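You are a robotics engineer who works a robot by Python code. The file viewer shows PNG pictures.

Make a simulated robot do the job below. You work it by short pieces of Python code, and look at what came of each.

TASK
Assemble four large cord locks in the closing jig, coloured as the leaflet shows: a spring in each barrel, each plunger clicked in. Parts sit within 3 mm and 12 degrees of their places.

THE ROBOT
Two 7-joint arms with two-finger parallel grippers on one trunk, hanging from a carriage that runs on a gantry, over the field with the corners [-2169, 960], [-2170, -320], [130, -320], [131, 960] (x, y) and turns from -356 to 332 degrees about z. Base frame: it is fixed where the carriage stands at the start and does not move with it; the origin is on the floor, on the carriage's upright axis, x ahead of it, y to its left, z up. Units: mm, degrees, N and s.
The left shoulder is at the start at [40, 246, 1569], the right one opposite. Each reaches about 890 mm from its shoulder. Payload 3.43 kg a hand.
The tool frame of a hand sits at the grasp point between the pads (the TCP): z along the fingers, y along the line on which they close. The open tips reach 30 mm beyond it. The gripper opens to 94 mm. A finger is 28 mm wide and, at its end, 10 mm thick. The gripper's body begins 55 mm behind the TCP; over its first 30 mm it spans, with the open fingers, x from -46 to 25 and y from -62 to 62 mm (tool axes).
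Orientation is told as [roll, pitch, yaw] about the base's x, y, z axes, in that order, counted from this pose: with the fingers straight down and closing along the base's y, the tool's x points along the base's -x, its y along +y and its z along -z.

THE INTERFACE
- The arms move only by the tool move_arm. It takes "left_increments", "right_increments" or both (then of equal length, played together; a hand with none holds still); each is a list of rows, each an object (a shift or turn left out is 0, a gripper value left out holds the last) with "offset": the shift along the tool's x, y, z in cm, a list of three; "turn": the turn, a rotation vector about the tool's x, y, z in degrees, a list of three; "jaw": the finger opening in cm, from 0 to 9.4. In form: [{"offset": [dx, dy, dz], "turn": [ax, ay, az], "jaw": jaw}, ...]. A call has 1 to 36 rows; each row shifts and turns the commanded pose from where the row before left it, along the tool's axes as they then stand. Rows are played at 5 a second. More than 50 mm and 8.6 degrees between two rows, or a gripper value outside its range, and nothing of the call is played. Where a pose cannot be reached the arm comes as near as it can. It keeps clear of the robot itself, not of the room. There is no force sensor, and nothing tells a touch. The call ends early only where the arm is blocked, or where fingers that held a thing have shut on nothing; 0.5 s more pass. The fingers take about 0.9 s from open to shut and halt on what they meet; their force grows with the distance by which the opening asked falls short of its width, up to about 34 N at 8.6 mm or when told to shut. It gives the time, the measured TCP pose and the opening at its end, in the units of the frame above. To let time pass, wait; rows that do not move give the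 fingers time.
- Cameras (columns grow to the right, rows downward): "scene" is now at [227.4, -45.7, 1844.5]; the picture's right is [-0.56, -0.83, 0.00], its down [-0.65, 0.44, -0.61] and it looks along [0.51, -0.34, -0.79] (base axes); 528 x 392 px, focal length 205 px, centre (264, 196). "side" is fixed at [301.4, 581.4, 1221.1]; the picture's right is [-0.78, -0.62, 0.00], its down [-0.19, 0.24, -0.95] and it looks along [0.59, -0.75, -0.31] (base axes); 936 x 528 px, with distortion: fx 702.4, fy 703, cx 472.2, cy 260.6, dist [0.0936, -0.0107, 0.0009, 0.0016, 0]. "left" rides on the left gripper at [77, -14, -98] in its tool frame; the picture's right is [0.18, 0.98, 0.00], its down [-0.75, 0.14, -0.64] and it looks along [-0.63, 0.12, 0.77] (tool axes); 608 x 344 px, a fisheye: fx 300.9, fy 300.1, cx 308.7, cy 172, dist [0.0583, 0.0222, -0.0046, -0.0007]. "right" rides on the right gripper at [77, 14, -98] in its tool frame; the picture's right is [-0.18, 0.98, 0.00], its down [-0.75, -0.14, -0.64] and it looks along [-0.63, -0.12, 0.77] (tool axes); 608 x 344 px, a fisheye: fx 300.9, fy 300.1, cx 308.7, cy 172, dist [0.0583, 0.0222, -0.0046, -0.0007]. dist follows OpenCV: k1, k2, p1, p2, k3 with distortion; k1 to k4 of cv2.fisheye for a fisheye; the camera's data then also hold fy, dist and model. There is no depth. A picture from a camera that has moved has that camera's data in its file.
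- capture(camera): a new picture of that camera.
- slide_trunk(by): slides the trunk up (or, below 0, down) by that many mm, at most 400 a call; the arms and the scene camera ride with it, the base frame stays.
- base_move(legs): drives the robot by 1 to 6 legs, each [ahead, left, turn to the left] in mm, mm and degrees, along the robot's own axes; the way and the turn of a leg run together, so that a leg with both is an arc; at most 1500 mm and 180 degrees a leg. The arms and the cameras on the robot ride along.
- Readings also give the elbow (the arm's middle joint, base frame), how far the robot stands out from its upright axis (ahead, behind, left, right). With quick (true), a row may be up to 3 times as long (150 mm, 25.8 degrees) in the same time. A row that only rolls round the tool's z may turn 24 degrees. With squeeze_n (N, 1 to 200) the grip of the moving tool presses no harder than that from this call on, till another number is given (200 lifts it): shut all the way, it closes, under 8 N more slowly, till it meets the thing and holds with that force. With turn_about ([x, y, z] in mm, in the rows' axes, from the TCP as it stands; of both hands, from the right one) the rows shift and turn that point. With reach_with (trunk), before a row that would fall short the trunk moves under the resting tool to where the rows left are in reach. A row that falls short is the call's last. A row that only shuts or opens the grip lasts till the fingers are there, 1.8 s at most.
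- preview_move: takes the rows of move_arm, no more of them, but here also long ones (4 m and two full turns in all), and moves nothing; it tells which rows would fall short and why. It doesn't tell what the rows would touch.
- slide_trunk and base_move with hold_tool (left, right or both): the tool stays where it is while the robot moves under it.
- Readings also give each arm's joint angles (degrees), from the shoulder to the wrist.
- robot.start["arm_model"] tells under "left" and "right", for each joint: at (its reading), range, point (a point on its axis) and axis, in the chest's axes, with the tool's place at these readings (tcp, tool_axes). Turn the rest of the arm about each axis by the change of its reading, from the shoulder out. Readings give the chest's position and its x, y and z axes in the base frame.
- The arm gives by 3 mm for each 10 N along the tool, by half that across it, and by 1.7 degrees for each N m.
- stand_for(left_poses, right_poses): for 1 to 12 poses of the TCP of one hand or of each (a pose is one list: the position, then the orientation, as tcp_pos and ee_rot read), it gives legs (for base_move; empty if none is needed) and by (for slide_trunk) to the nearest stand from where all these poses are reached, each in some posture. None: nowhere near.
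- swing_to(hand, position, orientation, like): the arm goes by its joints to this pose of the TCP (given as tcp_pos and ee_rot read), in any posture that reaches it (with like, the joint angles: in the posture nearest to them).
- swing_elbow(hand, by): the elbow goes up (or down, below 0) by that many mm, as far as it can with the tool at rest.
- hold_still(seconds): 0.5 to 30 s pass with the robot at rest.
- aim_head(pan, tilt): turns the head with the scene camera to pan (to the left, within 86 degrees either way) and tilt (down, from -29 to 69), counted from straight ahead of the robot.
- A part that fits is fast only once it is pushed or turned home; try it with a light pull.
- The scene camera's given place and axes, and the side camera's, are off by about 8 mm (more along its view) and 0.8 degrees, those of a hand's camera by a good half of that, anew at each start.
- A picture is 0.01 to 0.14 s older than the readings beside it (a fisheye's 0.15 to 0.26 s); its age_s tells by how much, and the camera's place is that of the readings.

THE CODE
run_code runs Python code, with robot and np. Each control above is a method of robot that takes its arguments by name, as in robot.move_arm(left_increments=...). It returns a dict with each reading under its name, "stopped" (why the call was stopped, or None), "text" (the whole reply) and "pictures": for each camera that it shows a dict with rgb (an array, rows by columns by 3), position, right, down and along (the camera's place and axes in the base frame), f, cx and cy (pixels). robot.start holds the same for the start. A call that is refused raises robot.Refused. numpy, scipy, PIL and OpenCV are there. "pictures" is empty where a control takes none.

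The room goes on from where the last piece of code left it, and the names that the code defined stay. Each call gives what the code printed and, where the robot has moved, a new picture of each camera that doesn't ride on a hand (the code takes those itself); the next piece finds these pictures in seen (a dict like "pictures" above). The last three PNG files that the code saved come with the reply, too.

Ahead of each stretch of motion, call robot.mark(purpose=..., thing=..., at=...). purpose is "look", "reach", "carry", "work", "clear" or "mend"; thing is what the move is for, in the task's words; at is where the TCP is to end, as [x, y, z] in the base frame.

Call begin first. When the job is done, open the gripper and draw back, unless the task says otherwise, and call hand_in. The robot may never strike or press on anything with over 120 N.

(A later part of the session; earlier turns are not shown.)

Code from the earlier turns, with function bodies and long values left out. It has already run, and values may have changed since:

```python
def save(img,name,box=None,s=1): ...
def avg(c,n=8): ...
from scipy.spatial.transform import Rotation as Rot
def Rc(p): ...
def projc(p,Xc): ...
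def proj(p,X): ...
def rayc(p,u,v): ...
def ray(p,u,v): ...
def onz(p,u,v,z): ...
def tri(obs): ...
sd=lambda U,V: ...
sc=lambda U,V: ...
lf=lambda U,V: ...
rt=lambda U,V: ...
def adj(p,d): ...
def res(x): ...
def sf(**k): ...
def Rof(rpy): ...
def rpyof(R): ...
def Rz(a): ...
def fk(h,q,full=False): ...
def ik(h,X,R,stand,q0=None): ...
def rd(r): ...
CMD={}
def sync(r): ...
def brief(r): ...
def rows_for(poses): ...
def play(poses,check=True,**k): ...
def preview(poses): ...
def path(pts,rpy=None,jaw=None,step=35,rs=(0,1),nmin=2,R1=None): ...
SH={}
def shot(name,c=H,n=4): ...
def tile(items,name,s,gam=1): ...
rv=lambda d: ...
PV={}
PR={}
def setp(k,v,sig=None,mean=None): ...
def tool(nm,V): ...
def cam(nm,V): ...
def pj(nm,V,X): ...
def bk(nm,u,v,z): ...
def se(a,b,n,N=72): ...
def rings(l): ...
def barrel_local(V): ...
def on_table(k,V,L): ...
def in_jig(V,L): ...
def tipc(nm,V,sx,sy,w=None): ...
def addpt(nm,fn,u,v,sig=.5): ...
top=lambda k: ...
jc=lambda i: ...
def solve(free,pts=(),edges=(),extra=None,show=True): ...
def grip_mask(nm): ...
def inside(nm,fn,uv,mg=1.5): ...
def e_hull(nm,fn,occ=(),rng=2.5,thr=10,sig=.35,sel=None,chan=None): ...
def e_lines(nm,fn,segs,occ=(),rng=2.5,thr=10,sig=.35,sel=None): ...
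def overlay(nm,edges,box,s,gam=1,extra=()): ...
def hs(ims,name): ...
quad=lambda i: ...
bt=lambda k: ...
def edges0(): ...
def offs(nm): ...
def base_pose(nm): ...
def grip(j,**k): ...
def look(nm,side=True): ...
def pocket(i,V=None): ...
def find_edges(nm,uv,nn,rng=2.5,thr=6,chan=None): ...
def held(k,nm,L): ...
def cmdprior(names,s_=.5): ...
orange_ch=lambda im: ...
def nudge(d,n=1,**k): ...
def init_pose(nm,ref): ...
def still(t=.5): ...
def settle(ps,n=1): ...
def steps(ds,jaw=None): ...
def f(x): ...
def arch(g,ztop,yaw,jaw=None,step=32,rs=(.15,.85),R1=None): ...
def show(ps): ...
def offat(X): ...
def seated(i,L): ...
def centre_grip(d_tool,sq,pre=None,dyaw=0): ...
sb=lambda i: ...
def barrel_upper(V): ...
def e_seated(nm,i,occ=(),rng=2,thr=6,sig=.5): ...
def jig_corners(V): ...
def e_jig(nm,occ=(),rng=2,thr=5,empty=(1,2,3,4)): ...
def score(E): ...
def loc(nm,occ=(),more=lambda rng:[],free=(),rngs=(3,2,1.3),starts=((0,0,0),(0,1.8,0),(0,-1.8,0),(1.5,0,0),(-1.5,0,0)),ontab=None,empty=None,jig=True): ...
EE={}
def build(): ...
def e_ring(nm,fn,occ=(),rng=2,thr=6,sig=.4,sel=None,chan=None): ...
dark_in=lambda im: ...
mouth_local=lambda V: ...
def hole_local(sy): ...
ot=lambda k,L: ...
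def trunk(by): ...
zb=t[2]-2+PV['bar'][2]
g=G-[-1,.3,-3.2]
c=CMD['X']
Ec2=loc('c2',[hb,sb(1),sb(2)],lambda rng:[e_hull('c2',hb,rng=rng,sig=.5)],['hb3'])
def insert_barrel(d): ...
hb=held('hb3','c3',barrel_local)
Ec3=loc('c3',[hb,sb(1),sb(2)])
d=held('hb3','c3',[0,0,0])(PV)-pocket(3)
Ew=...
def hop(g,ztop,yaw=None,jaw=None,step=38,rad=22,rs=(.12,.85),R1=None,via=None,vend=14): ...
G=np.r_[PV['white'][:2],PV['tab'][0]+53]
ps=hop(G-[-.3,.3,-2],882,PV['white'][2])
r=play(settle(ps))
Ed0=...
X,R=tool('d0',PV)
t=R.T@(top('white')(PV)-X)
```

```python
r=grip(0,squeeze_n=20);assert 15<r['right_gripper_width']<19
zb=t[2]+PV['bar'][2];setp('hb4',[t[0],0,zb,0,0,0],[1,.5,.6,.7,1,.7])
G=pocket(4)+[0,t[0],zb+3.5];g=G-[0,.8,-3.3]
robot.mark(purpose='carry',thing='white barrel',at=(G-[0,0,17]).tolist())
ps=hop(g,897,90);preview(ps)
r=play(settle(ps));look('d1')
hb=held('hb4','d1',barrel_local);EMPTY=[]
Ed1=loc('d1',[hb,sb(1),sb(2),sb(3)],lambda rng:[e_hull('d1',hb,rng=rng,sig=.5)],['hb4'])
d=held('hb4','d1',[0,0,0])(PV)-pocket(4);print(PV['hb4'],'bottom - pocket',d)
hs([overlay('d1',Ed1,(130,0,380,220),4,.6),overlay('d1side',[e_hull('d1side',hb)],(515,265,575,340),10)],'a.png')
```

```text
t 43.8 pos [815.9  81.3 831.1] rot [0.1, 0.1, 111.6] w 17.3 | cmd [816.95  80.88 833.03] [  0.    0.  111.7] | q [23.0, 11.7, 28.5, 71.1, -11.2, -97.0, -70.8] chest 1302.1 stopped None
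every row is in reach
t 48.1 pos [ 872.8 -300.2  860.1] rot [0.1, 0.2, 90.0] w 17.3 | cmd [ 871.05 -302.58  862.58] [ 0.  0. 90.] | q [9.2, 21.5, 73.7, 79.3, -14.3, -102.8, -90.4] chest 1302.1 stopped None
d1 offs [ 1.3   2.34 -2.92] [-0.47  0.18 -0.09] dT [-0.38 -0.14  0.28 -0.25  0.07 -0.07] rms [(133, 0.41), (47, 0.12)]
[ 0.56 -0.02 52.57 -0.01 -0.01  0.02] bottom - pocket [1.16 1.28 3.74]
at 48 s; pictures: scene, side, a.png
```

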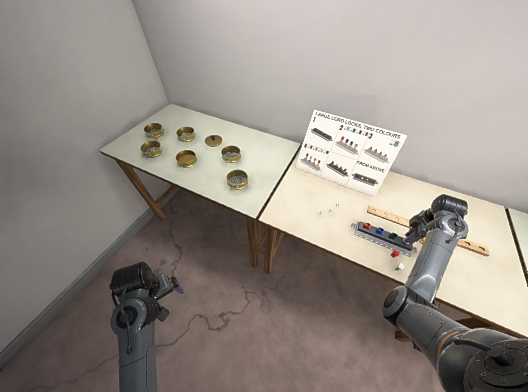

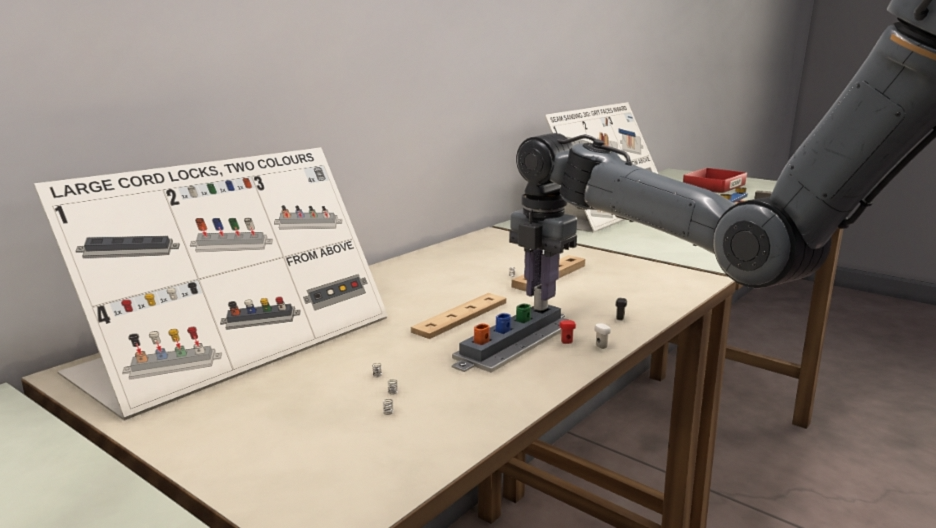

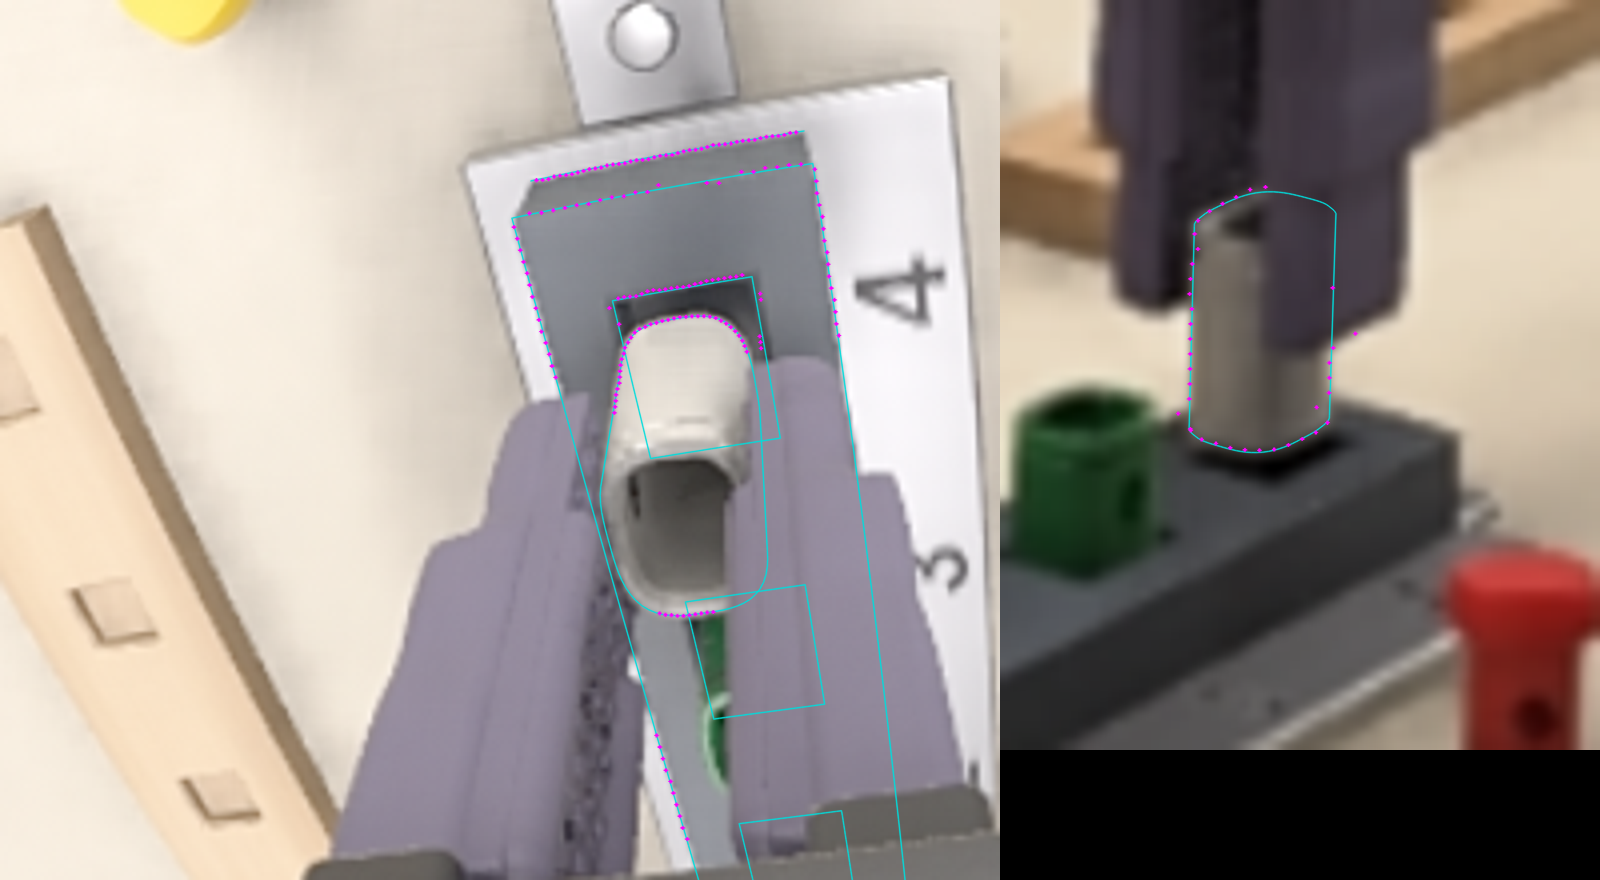

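```python
r=insert_barrel(d+[0,.3,0])
look('d2');hb=held('hb4','d2',barrel_local)
Ed2=loc('d2',[hb,sb(1),sb(2),sb(3)])
d=held('hb4','d2',[0,0,0])(PV)-pocket(4);print('bottom - pocket',d)
setp('spr',[5.6,17],[1,3])
spring_local=lambda V:rings([(V['spr'][0]-.4,V['spr'][0]-.4,2,0),(V['spr'][0],V['spr'][0],2,.5),(V['spr'][0],V['spr'][0],2,V['spr'][1]-.5),(V['spr'][0]-.4,V['spr'][0]-.4,2,V['spr'][1])])
for k,uv in [('s1',(285.5,88.8)),('s2',(253.3,101.2)),('s4',(81/7,856/7))]: setp(k,np.r_[bk('a1',*uv,786.5)[:2],0],[5,5,.01])
setp('s3',np.r_[bk('a0',87.7,74.3,786.5)[:2],0],[5,5,.01])
SV={'s1':['d0','a2','a1','a0','d2side'],'s2':['a1','a0','d2side'],'s3':['a0','d2side'],'s4':['a1','s0']}
for rng in (2.5,1.5,1.2):
    Es=[e_hull(n,ot(k,spring_local),rng=rng,sig=.6) for k in SV for n in SV[k]]
    solve(['spr','s1','s2','s3','s4'],[],[e for e in Es if len(e['e'])],show=rng<1.3)
def around(nm,X,h):
    u,v=pj(nm,PV,X)[0].round().astype(int);return (int(u-h),int(v-h),int(u+h),int(v+h))
ims=[overlay(n,Es,around(n,np.r_[PV[k][:2],787],24 if n=='d0' else 12),8 if n=='d0' else 16) for k in SV for n in SV[k]]
hs([np.vstack(ims[3*i:3*i+3]) for i in range(4)],'b.png')
hs([overlay('d2',Ed2+[e_hull('d2',hb)],(0,0,608,250),2,.6)],'a.png')
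```

```text
t 49.9 pos [ 869.9 -302.4  843.2] rot [-0.3, 0.0, 90.0] w 17.3 | cmd [ 869.89 -304.15  843.94] [ 0.  0. 90.] | q [8.4, 20.8, 74.0, 77.9, -14.5, -100.2, -90.4] chest 1302.1 stopped None
d2 offs [ 0.72  2.05 -2.13] [-0.17 -0.26  0.04] dT [ 0.41  0.08 -0.7  -0.06  0.01 -0.  ] rms [(71, 0.45)]
bottom - pocket [ -0.19  -0.33 -14.12]
spr [ 5.8  16.02] +- [0.05 0.19]
s1 [862.81  50.26   0.  ] +- [0.07 0.06 0.01]
s2 [895.52  10.14   0.  ] +- [0.24 0.2  0.01]
s3 [946.78 -10.99  -0.  ] +- [0.35 0.28 0.01]
s4 [1048.85 -468.75   -0.  ] +- [0.65 0.84 0.01]
at 50 s; pictures: scene, side, b.png, a.png
```

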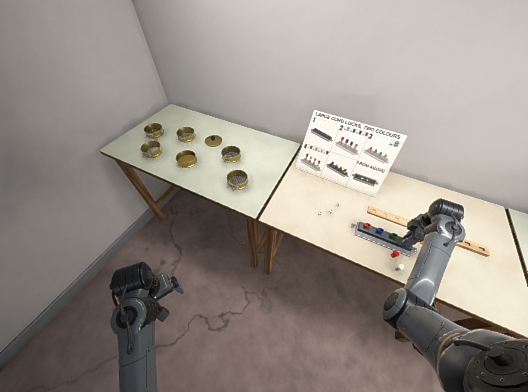

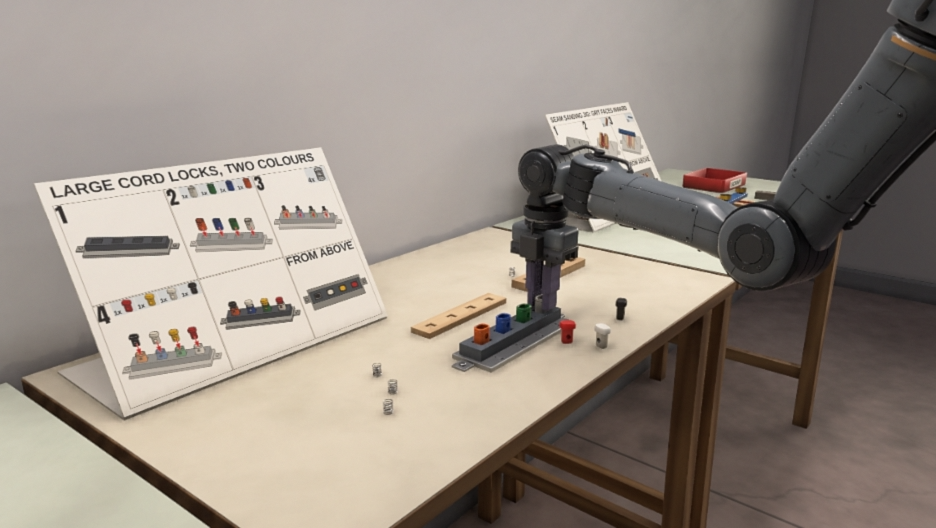

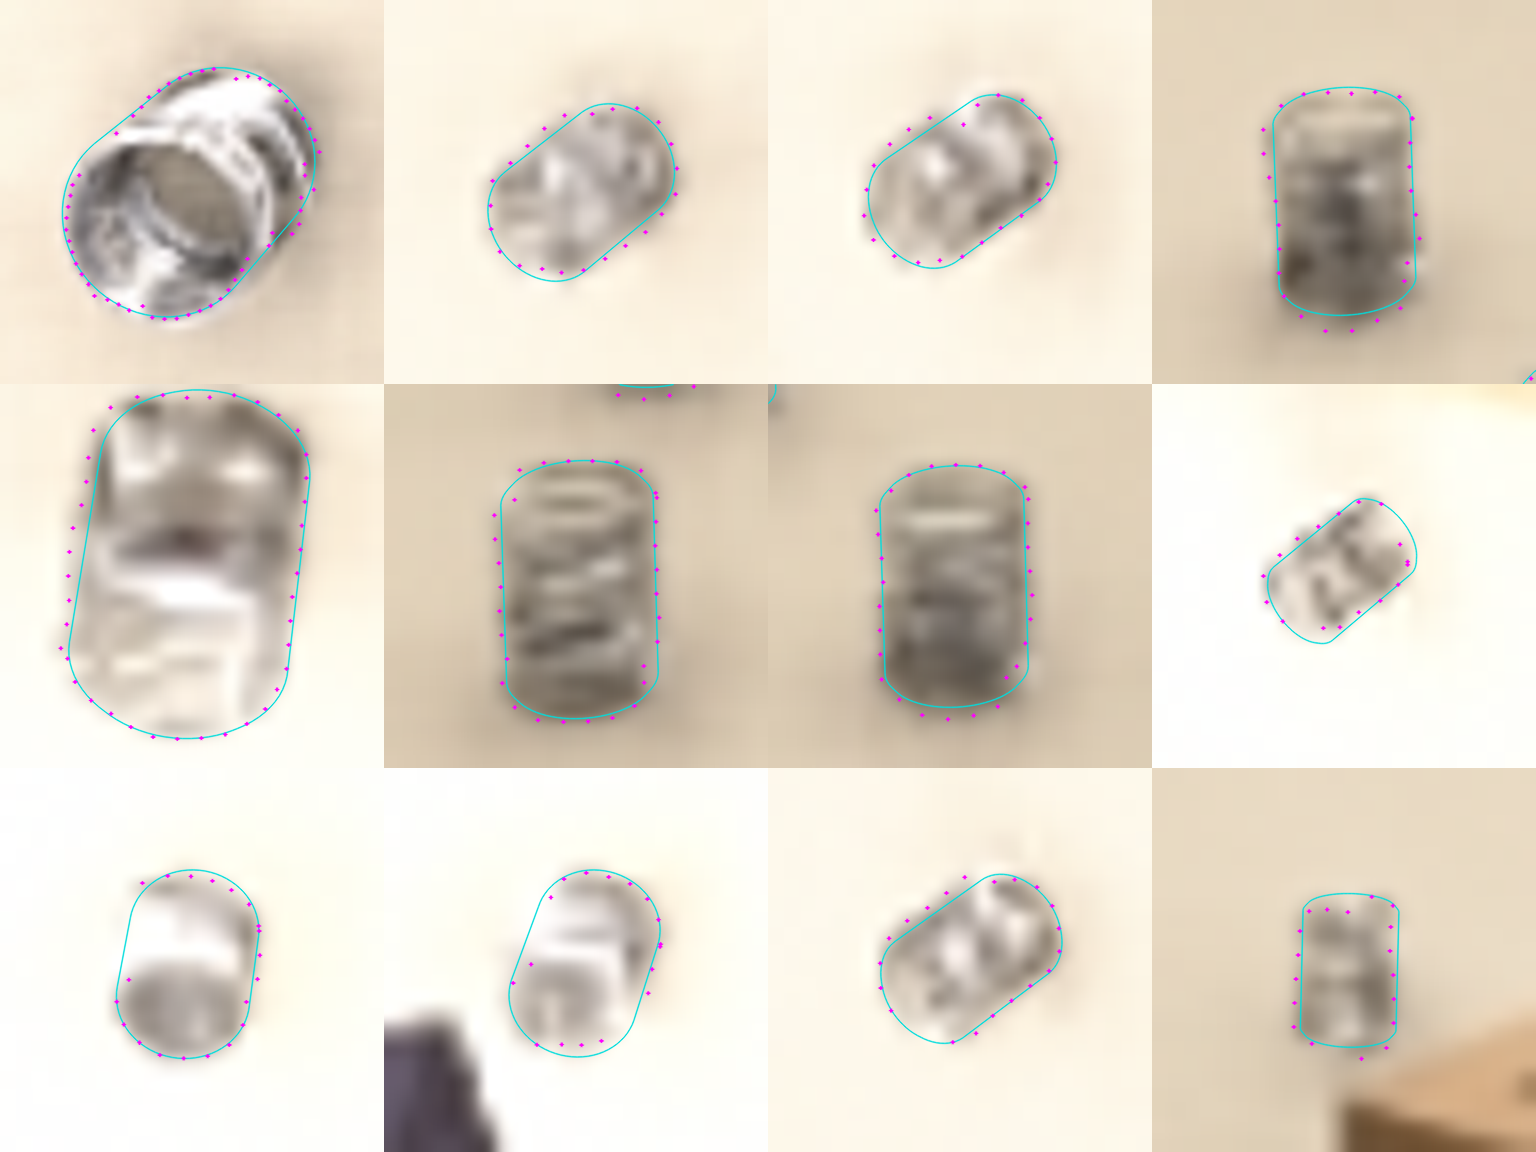

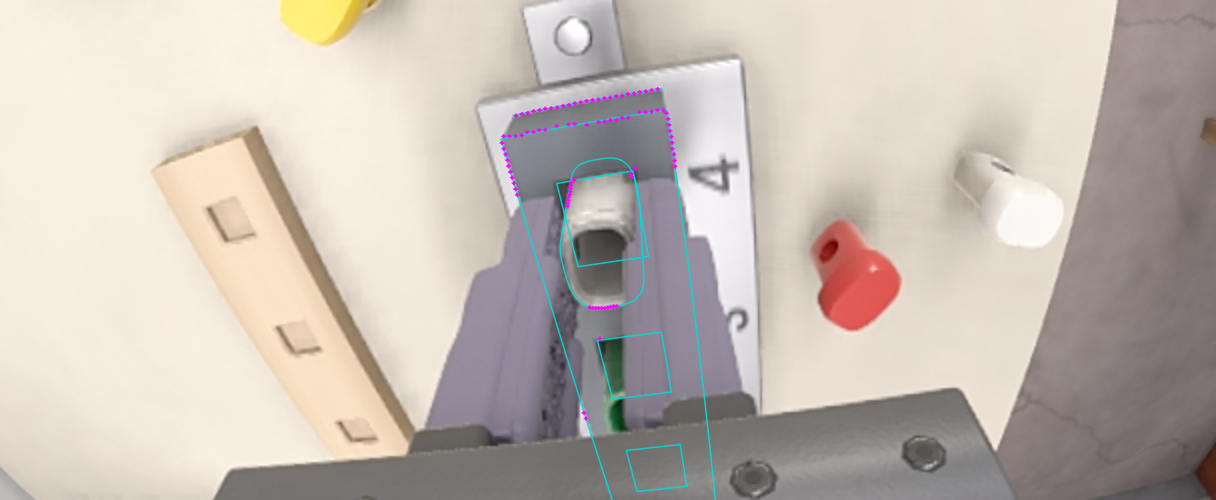

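```python
robot.mark(purpose='clear',thing='white barrel',at=(pocket(4)+[0,0,72]).tolist())
r=play(steps([[0,0,1.5],[0,0,0]],jaw=32));assert r['right_gripper_width']>28
def fit_spring_at(nm,k,others=()):
    E=loc(nm,[],lambda rng:[e_hull(nm,ot(q,spring_local),rng=rng,sig=.6) for q in (k,)+tuple(others)],ontab=[],jig=False,rngs=(3,2,1.3))
    X,R=tool(nm,PV);t=R.T@(np.r_[PV[k][:2],PV['tab'][0]]-X);print('spring foot in tool',t,rpyof(R));return E,t
def fing_box(nm,sy): return lambda V:np.array([tool(nm,V)[0]+tool(nm,V)[1]@[x,sy*(SH[nm]['w']/2+y),z] for x in(-14,14) for y in(.3,10) for z in(5,30)])
G=np.r_[PV['s1'][:2],PV['tab'][0]+40]
robot.mark(purpose='reach',thing='first spring',at=G.tolist())
ps=hop(G-[-.5,1,-2.6]+[0,0,1],880,90,jaw=28)
r=play(settle(ps));look('e0')
E,t=fit_spring_at('e0','s1',['s2'])
hs([overlay('e0',E,(180,0,380,200),5),overlay('e0side',[e_hull('e0side',f) for f in [ot('s1',spring_local),fing_box('e0',1),fing_box('e0',-1)]],around('e0side',G-[0,0,22],32),9)],'a.png')
hs([overlay('e0side',[],(460,280,580,360),10)],'b.png')
```

```text
t 50.9 pos [ 869.3 -304.2  843.9] rot [-0.3, 0.0, 90.0] w 32.4 | cmd [ 869.89 -304.15  845.44] [ 0.  0. 90.] | q [8.4, 20.7, 74.2, 78.1, -14.6, -100.4, -90.6] chest 1302.1 stopped None
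t 54.8 pos [862.2  50.8 820.2] rot [-0.1, -0.2, 89.9] w 28.3 | cmd [863.31  49.26 821.63] [ 0.  0. 90.] | q [25.9, 16.4, 30.7, 62.3, -5.7, -92.4, -58.3] chest 1302.1 stopped None
e0 offs [-1.22  1.71 -1.53] [ 0.12 -0.2   0.08] dT [-0.62  0.05 -0.01 -0.03 -0.08  0.16] rms [(54, 0.4), (67, 0.54)]
spring foot in tool [ 0.8  -0.58 42.07] [-0.2  -0.12 90.08]
at 55 s; pictures: scene, side, a.png, b.png
```

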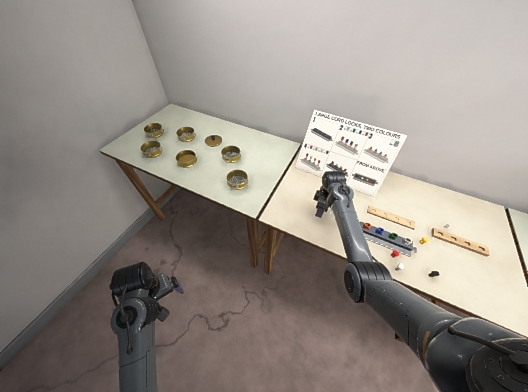

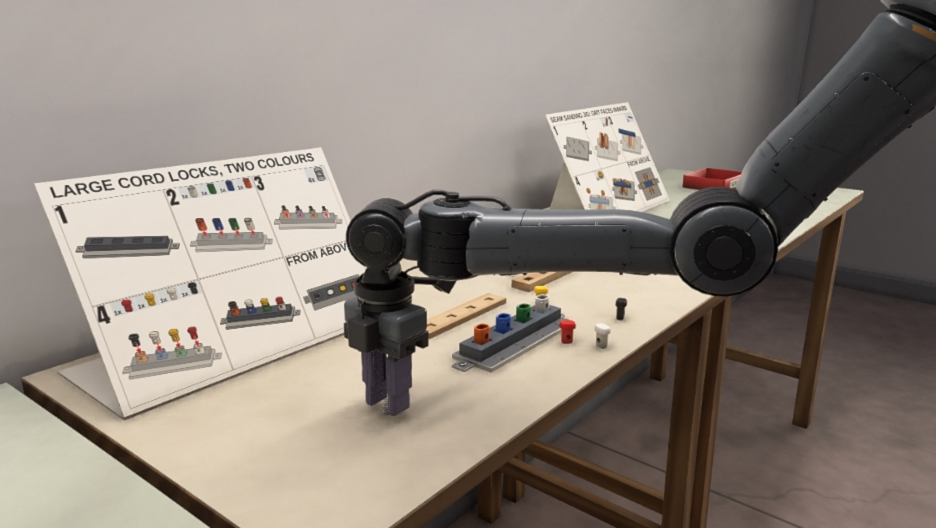

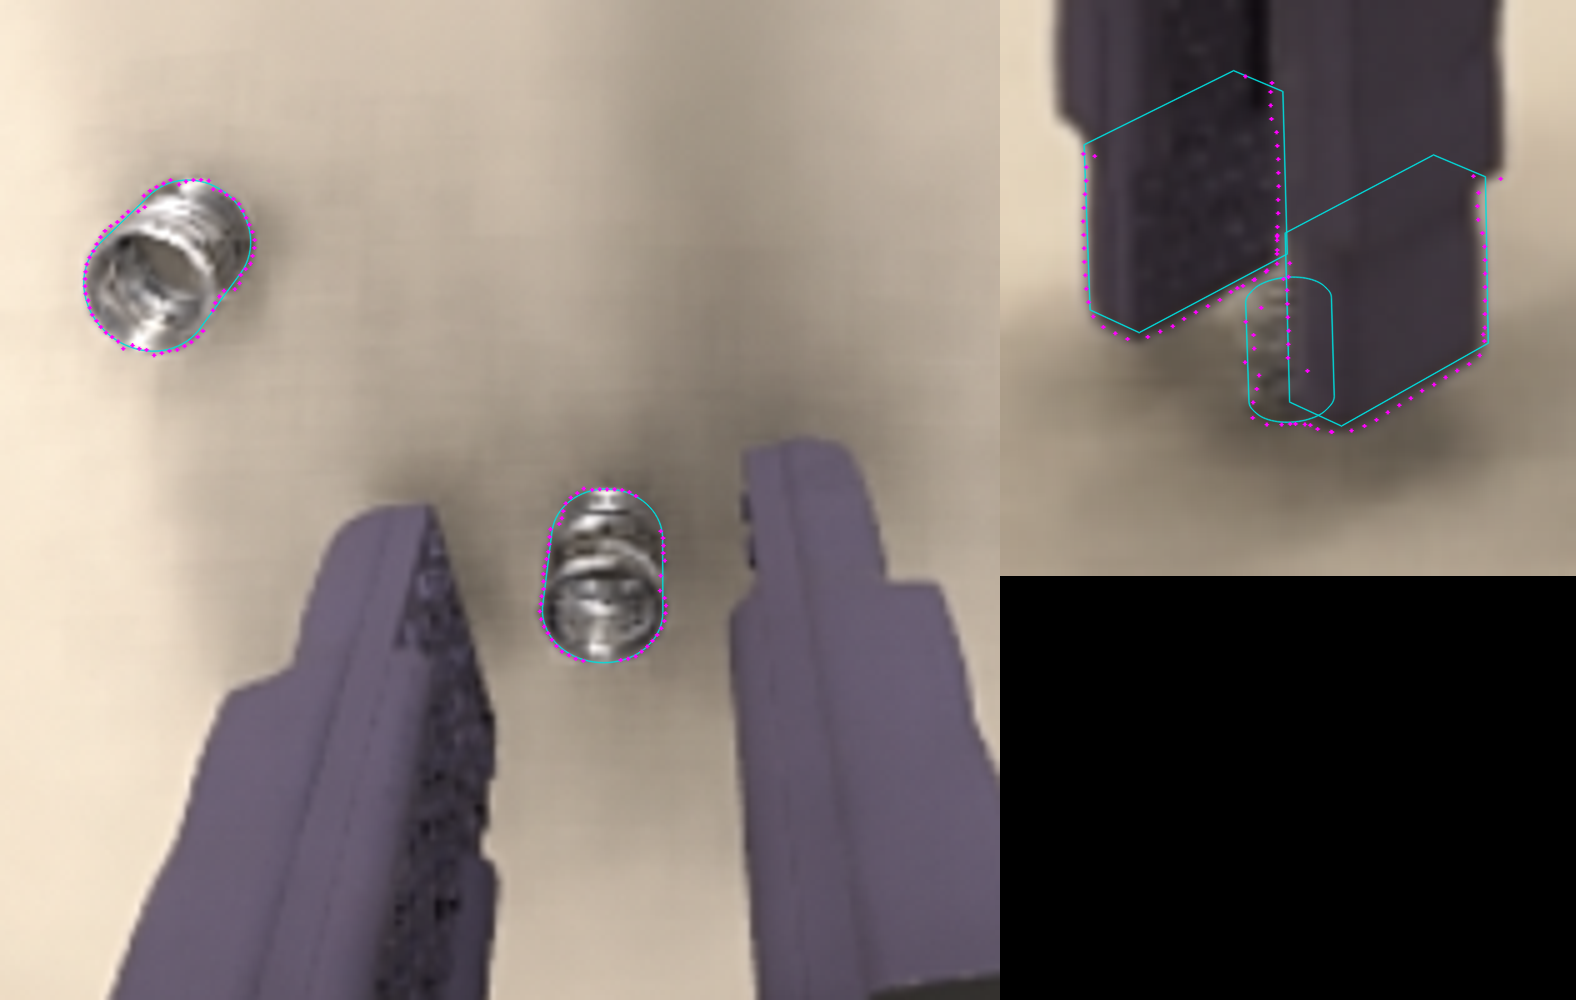

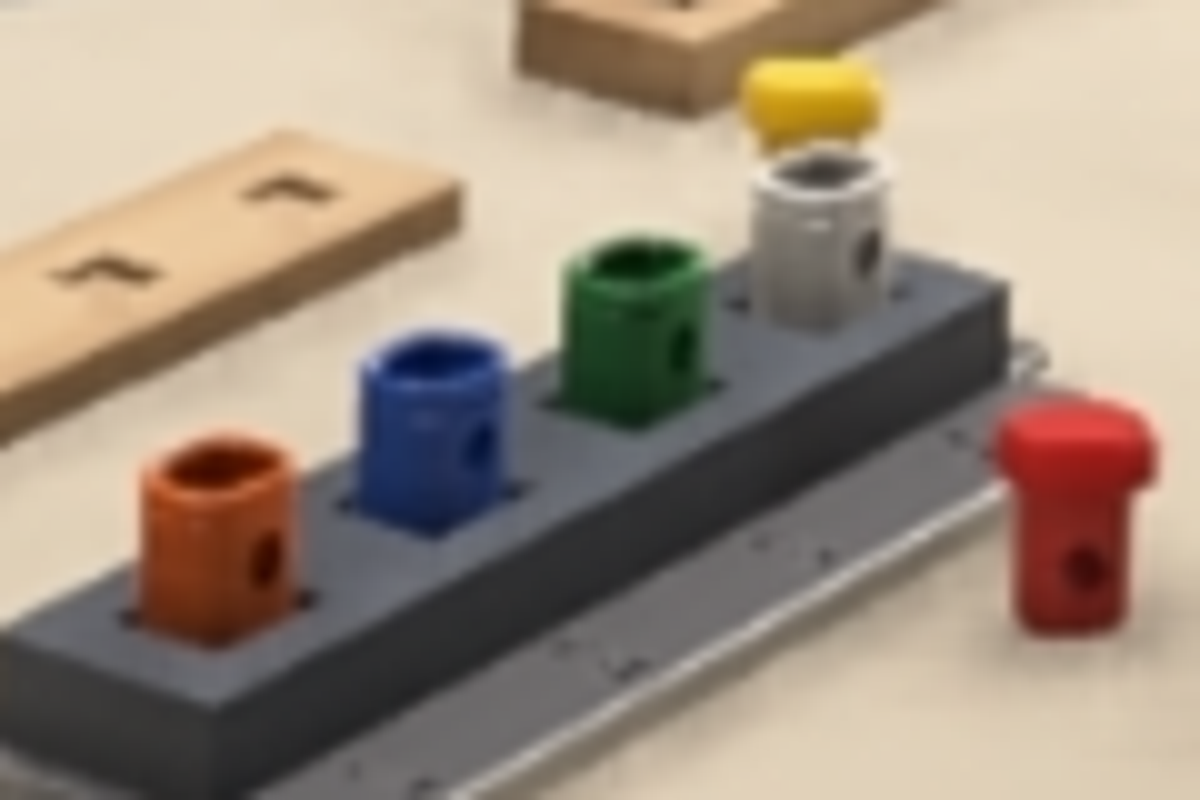

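```python
def e_fing(nm,rng=2,occ=()):
    sn=nm+'side';C=cam(sn,PV)[0];X,R=tool(nm,PV);near=1 if (R.T@(C-X))[1]>0 else -1;w=SH[nm]['w']/2
    up=lambda sy:(lambda V:np.array([X+R@[x,sy*(w+y),z] for x in(-14,14) for y in(-1,17) for z in(-50,7)]))
    return [e_hull(sn,fing_box(nm,sy),[up(1),up(-1),fing_box(nm,-sy)]+list(occ),rng=min(rng,2.5),thr=12,sig=.5) for sy in(1,-1)]
def fing_box(nm,sy):
    w=SH[nm]['w']/2;L=np.array([[x,sy*(w+y),z] for x,y in[(-13.9,.5),(13.9,.5),(-14,9),(14,9),(-13,10),(13,10)] for z in(5,30)])
    def fn(V): X,R=tool(nm,V);return X+L@R.T
    return fn
def fit_spring_at(nm,k,others=()):
    E=loc(nm,[],lambda rng:[e_hull(nm,ot(q,spring_local),rng=rng,sig=.6) for q in (k,)+tuple(others)]+e_fing(nm,rng,[ot(k,spring_local)]),free=[k]+list(others),ontab=[],jig=False,rngs=(3,2,1.3))
    X,R=tool(nm,PV);t=R.T@(np.r_[PV[k][:2],PV['tab'][0]]-X);print('spring foot in tool',t,rpyof(R),[PV[q] for q in (k,)+tuple(others)]);return E,t
for k in ['s1','s2','s3']:setp(k,PV[k],[.4,.4,.01])
E,t=fit_spring_at('e0','s1',['s2'])
r=centre_grip([t[0],t[1],t[2]-40],8);look('e1',False)
setp('hs1',[0,0,40,0,0,0],[1,.4,.6,.7,1.5,.01]);hsf=held('hs1','e1',spring_local)
for rng in (3,2,1.3):
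    E=[e_hull('e1',hsf,rng=rng,sig=.6)];solve(['hs1'],[],E,show=rng<1.5)
hs([overlay('e1',E,(250,60,360,170),8)],'a.png')
```

```text
e0 offs [-0.95  2.28 -3.1 ] [ 0.09 -0.08 -0.01] dT [-0.34  0.63 -1.58 -0.06  0.04  0.07] rms [(53, 0.28), (69, 0.53), (21, 0.45), (23, 0.28)]
spring foot in tool [ 1.64 -0.45 40.5 ] [-0.08 -0.09 89.99] [array([862.87,  49.96,   0.  ]), array([894.94,  10.27,   0.  ])]
t 56.5 pos [862.   49.8 817.8] rot [-0.1, -0.2, 90.0] w 12.0 | cmd [863.76  47.62 821.13] [ 0.  0. 90.] | q [25.8, 16.5, 31.0, 62.1, -5.8, -92.3, -58.5] chest 1302.1 stopped None
hs1 [-1.14  0.18 39.84 -0.03  0.18  0.  ] +- [0.32 0.18 0.56 0.69 1.43 0.01]
at 57 s; pictures: scene, side, a.png
```

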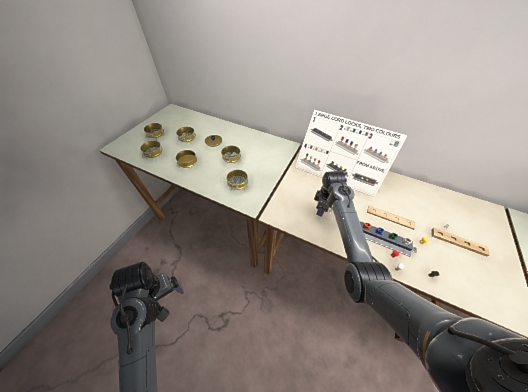

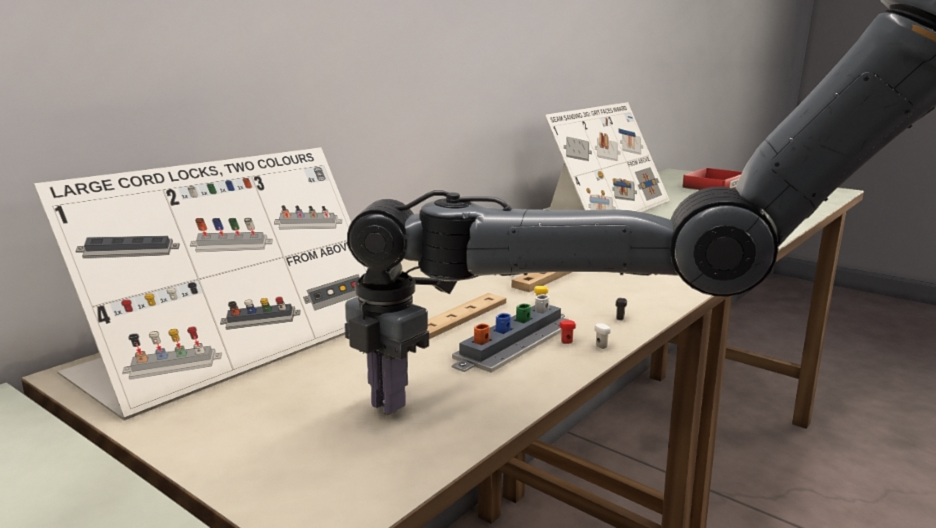

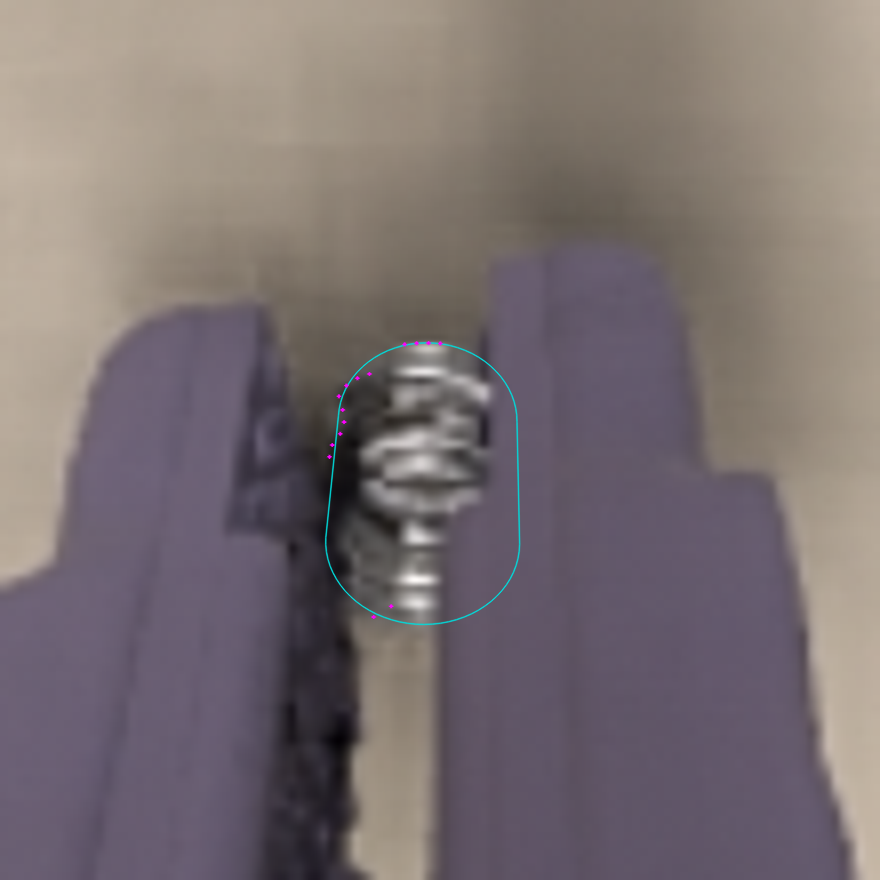

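```python
def mouthc(i,V=None): V=V or PV;return seated(i,[0,0,V['bar'][2]])(V)
for i in range(1,5): PR['J%d'%i]=(np.array([0,0,-13.6,0,0,0]),np.array([.35,.35,.25,.3,.3,1.2]))
def front_of(nm,i):
    C=cam(nm,PV)[0];return [sb(k) for k in range(1,5) if np.linalg.norm(pocket(k)-C)<np.linalg.norm(pocket(i)-C)-1]
PLUG={}
def e_barrels(nm,rng,occ=()):
    E=[]
    for i in range(1,5):
        o=list(occ)+front_of(nm,i)+list(PLUG.values())
        if pj(nm,PV,mouthc(i))[0,1]<-30 or (cam(nm,PV)[1].T@(mouthc(i)-cam(nm,PV)[0]))[2]<20: continue
        E.append(e_seated(nm,i,o,rng=rng))
    return E
ALLB=[sb(i) for i in range(1,5)];JK=['J1','J2','J3','J4']
def over_barrel(nm,i,hk,L):
    f=held(hk,nm,L)
    E=loc(nm,[f]+ALLB,lambda rng:e_barrels(nm,rng,[f])+e_fing(nm,rng,[f]),JK)
    d=held(hk,nm,[0,0,0])(PV)-mouthc(i);print('J',PV['J%d'%i],'foot - mouth',d)
    hs([overlay(nm,E+[e_hull(nm,f)],(220,0,400,200),5,.6,extra=[seated(i,mouth_local)(PV)]),overlay(nm+'side',E+[e_hull(nm+'side',f),e_seated(nm+'side',i)],around(nm+'side',mouthc(i)+[0,0,12],32),11,.7)],'a.png')
    return d
G=mouthc(1)+[0,PV['hs1'][0],43]
robot.mark(purpose='carry',thing='first spring',at=(G-[0,0,12]).tolist())
r=play(settle(hop(G-[0,1.5,-3.3],886,90)));look('e2')
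d=over_barrel('e2',1,'hs1',spring_local)
```

```text
t 59.6 pos [ 869.3 -146.3  868.2] rot [-0.1, -0.2, 90.0] w 12.0 | cmd [ 871.17 -149.44  872.18] [ 0.  0. 90.] | q [13.8, 16.8, 54.5, 83.0, -6.9, -104.6, -79.1] chest 1302.3 stopped None
e2 offs [-0.12  2.16 -3.11] [ 0.05 -0.09 -0.03] dT [ 0.99 -0.88  0.66 -0.02 -0.06  0.01] rms [(73, 0.15), (4, 0.19), (48, 0.52), (9, 0.91), (11, 0.47)]
J [ -0.16   0.06 -13.6   -0.02  -0.06  -0.15] foot - mouth [-0.1   0.83  3.63]
at 60 s; pictures: scene, side, a.png
```

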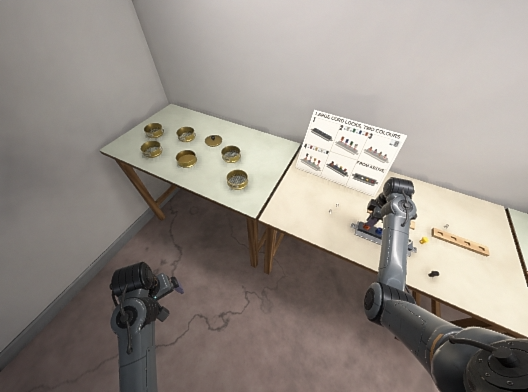

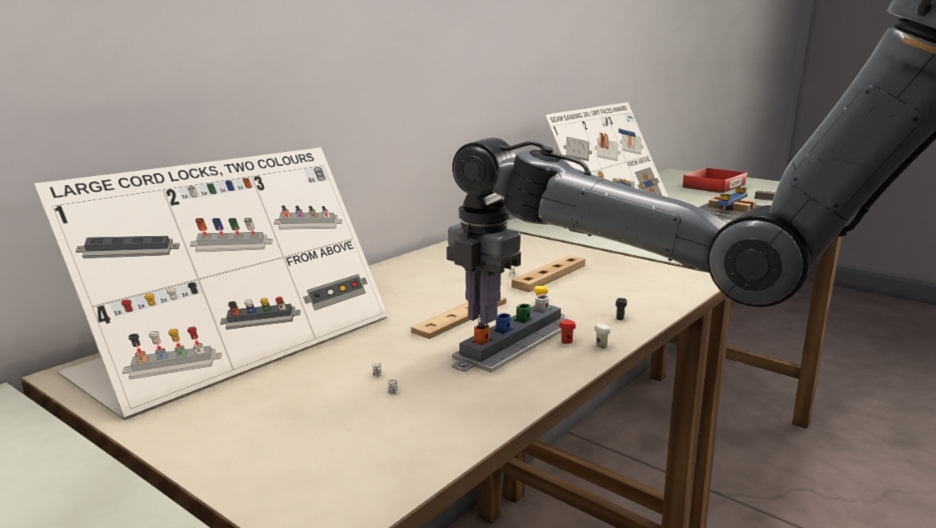

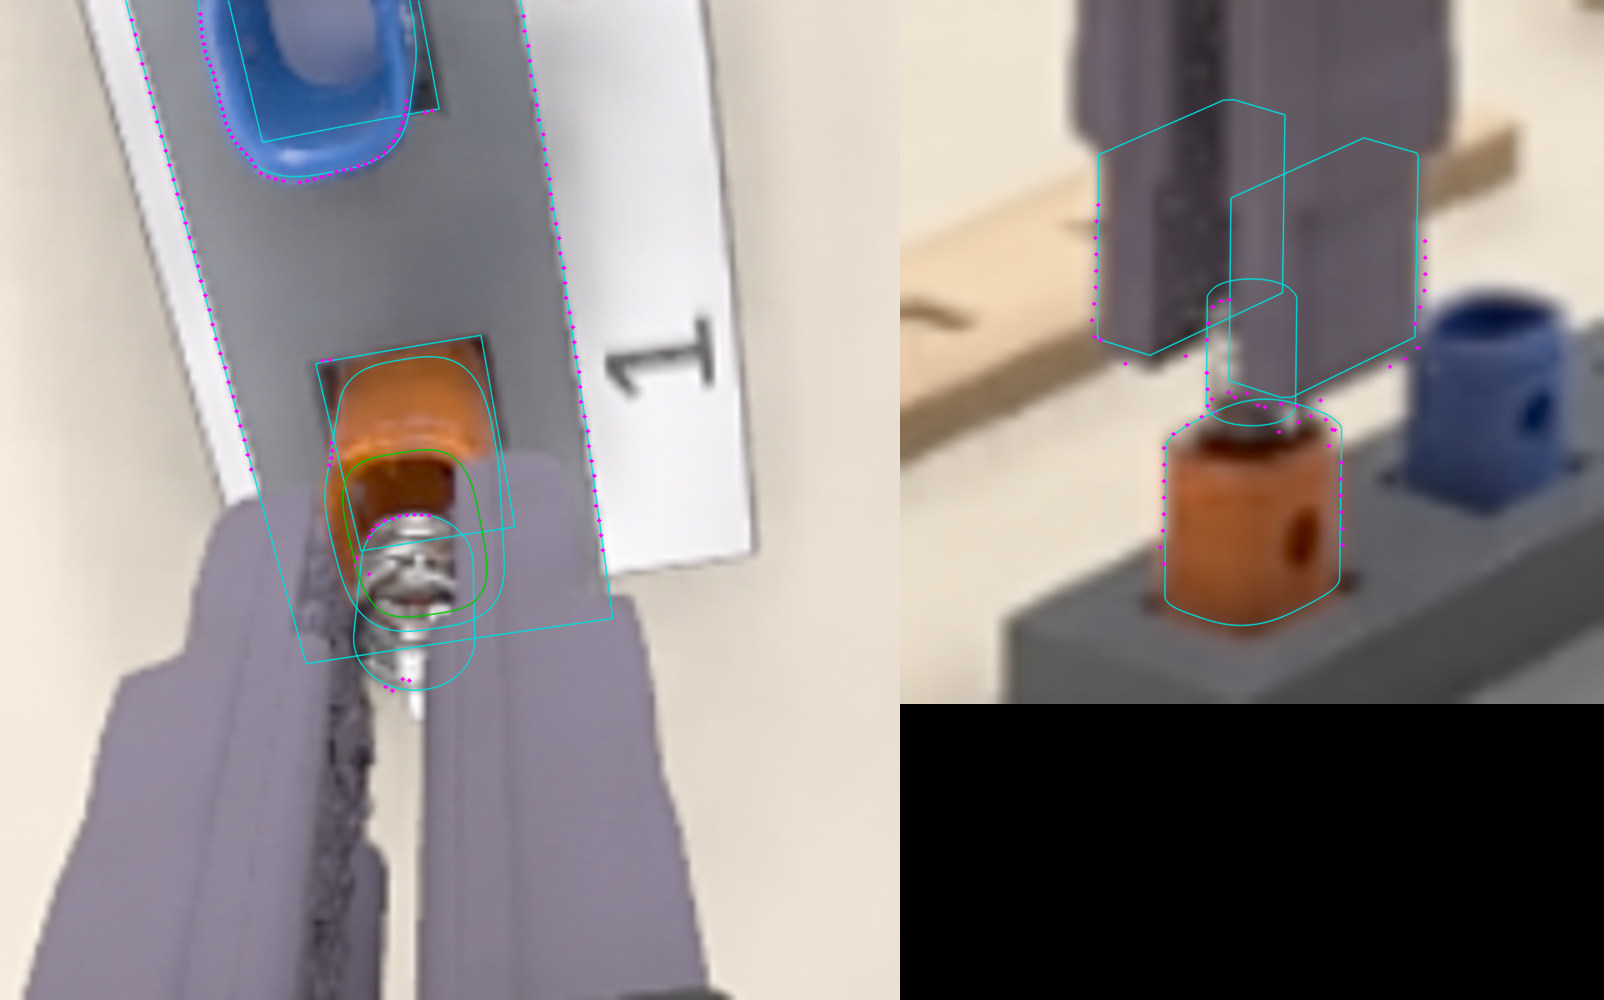

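```python
def insert_spring(d,zf):
    rest=d[2]+zf-30-2-1-1.5-2
    return play(settle(steps([[-d[0],-d[1],-1],[0,0,-1.5],[0,0,-2],[0,0,-.45*rest],[0,0,-.38*rest],[0,0,-.17*rest]])))
r=insert_spring(d*[1,.7,1],PV['hs1'][2]);look('e3')
d=over_barrel('e3',1,'hs1',spring_local)
```

```text
t 61.2 pos [ 869.9 -148.2  859.1] rot [-0.1, -0.2, 89.9] w 12.0 | cmd [ 871.27 -150.02  860.71] [ 0.  0. 90.] | q [13.5, 16.7, 54.4, 81.7, -6.9, -103.0, -78.9] chest 1302.2 stopped None
e3 offs [-0.54  2.83 -2.63] [-0.01 -0.09 -0.05] dT [ 0.93  0.5  -0.32 -0.07 -0.02  0.02] rms [(76, 0.18), (55, 0.33), (9, 0.63), (16, 0.63)]
J [  0.    0.  -13.6   0.   -0.   -0. ] foot - mouth [-0.62  0.95 -7.35]
at 61 s; pictures: scene, side, a.png
```

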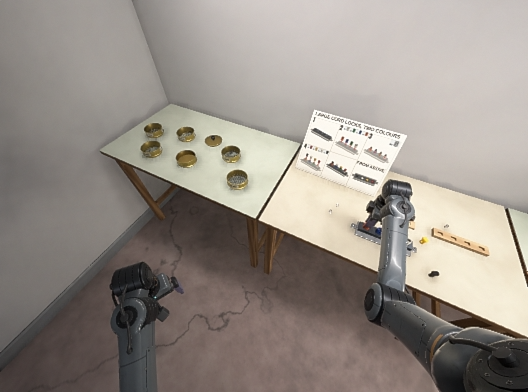

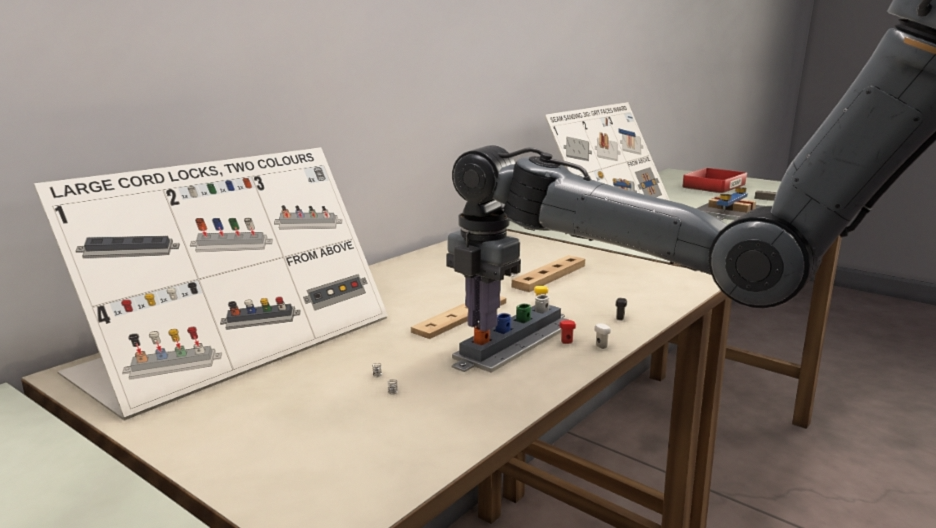

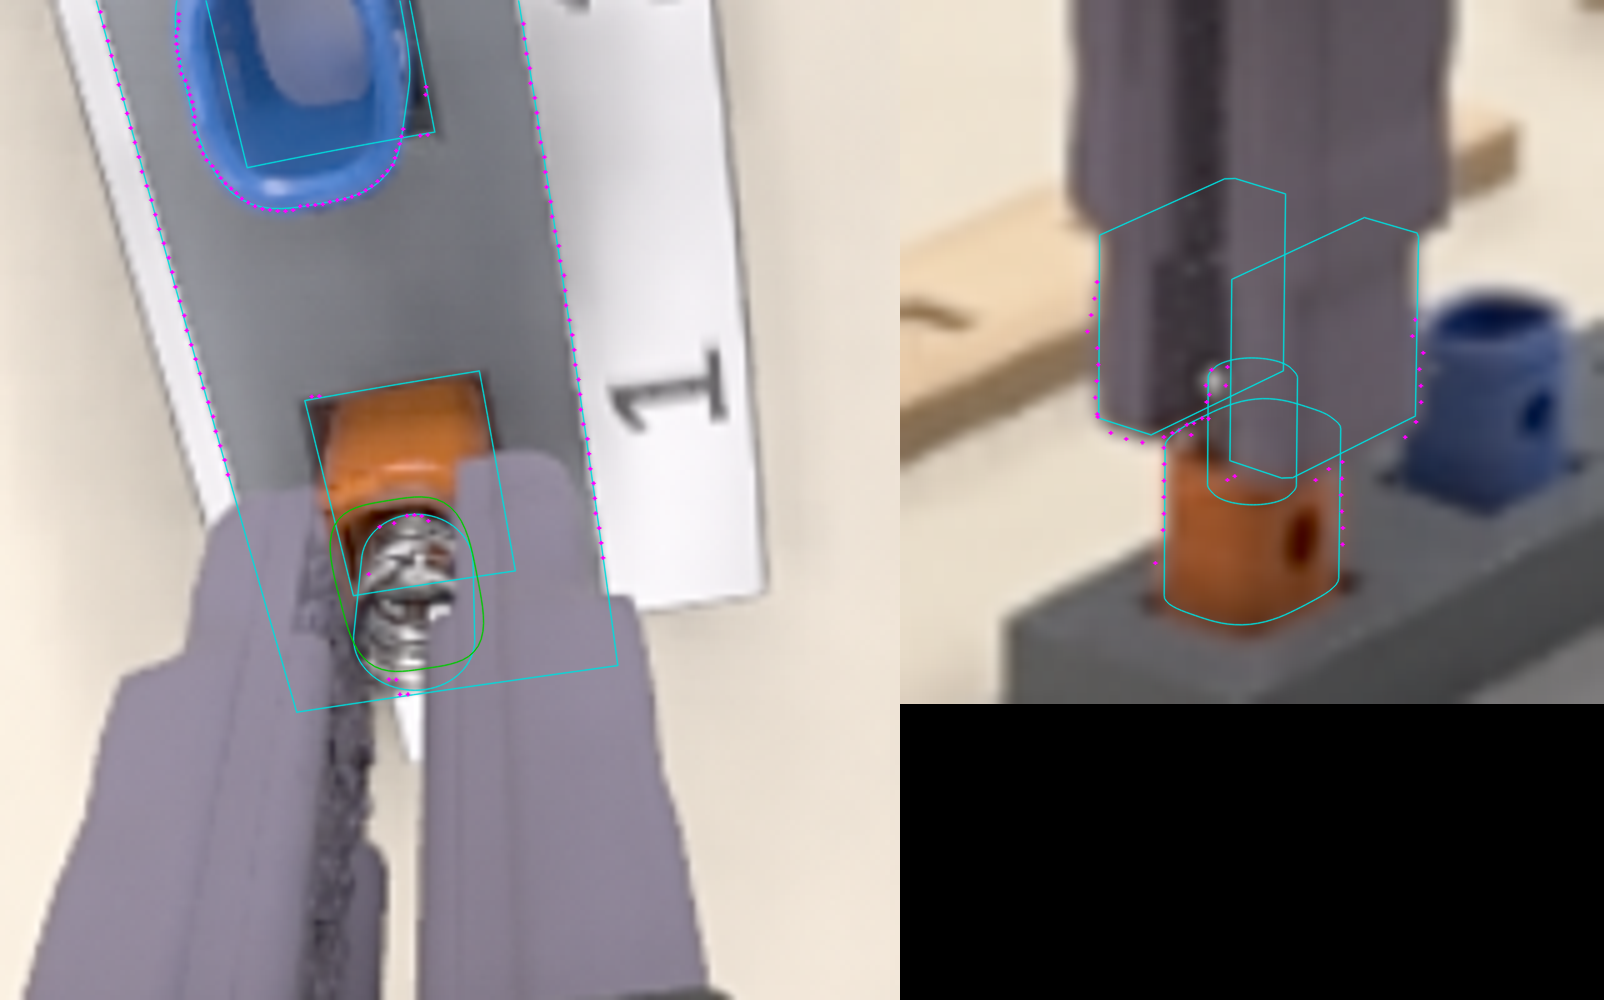

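```python
robot.mark(purpose='clear',thing='first spring',at=(mouthc(1)+[0,0,48]).tolist())
r=play(settle([(CMD['X'],CMD['R'],28)]));look('e4')
hs([overlay('e4',[],(250,50,360,170),8,.5),overlay('e4side',[],around('e4side',mouthc(1),32),11,.7)],'a.png')
```

```text
t 62.6 pos [ 869.9 -148.1  859.1] rot [-0.1, -0.2, 90.0] w 27.7 | cmd [ 871.27 -150.02  860.71] [ 0.  0. 90.] | q [13.5, 16.7, 54.4, 81.7, -6.9, -103.0, -78.9] chest 1302.3 stopped None
at 63 s; pictures: scene, side, a.png
```

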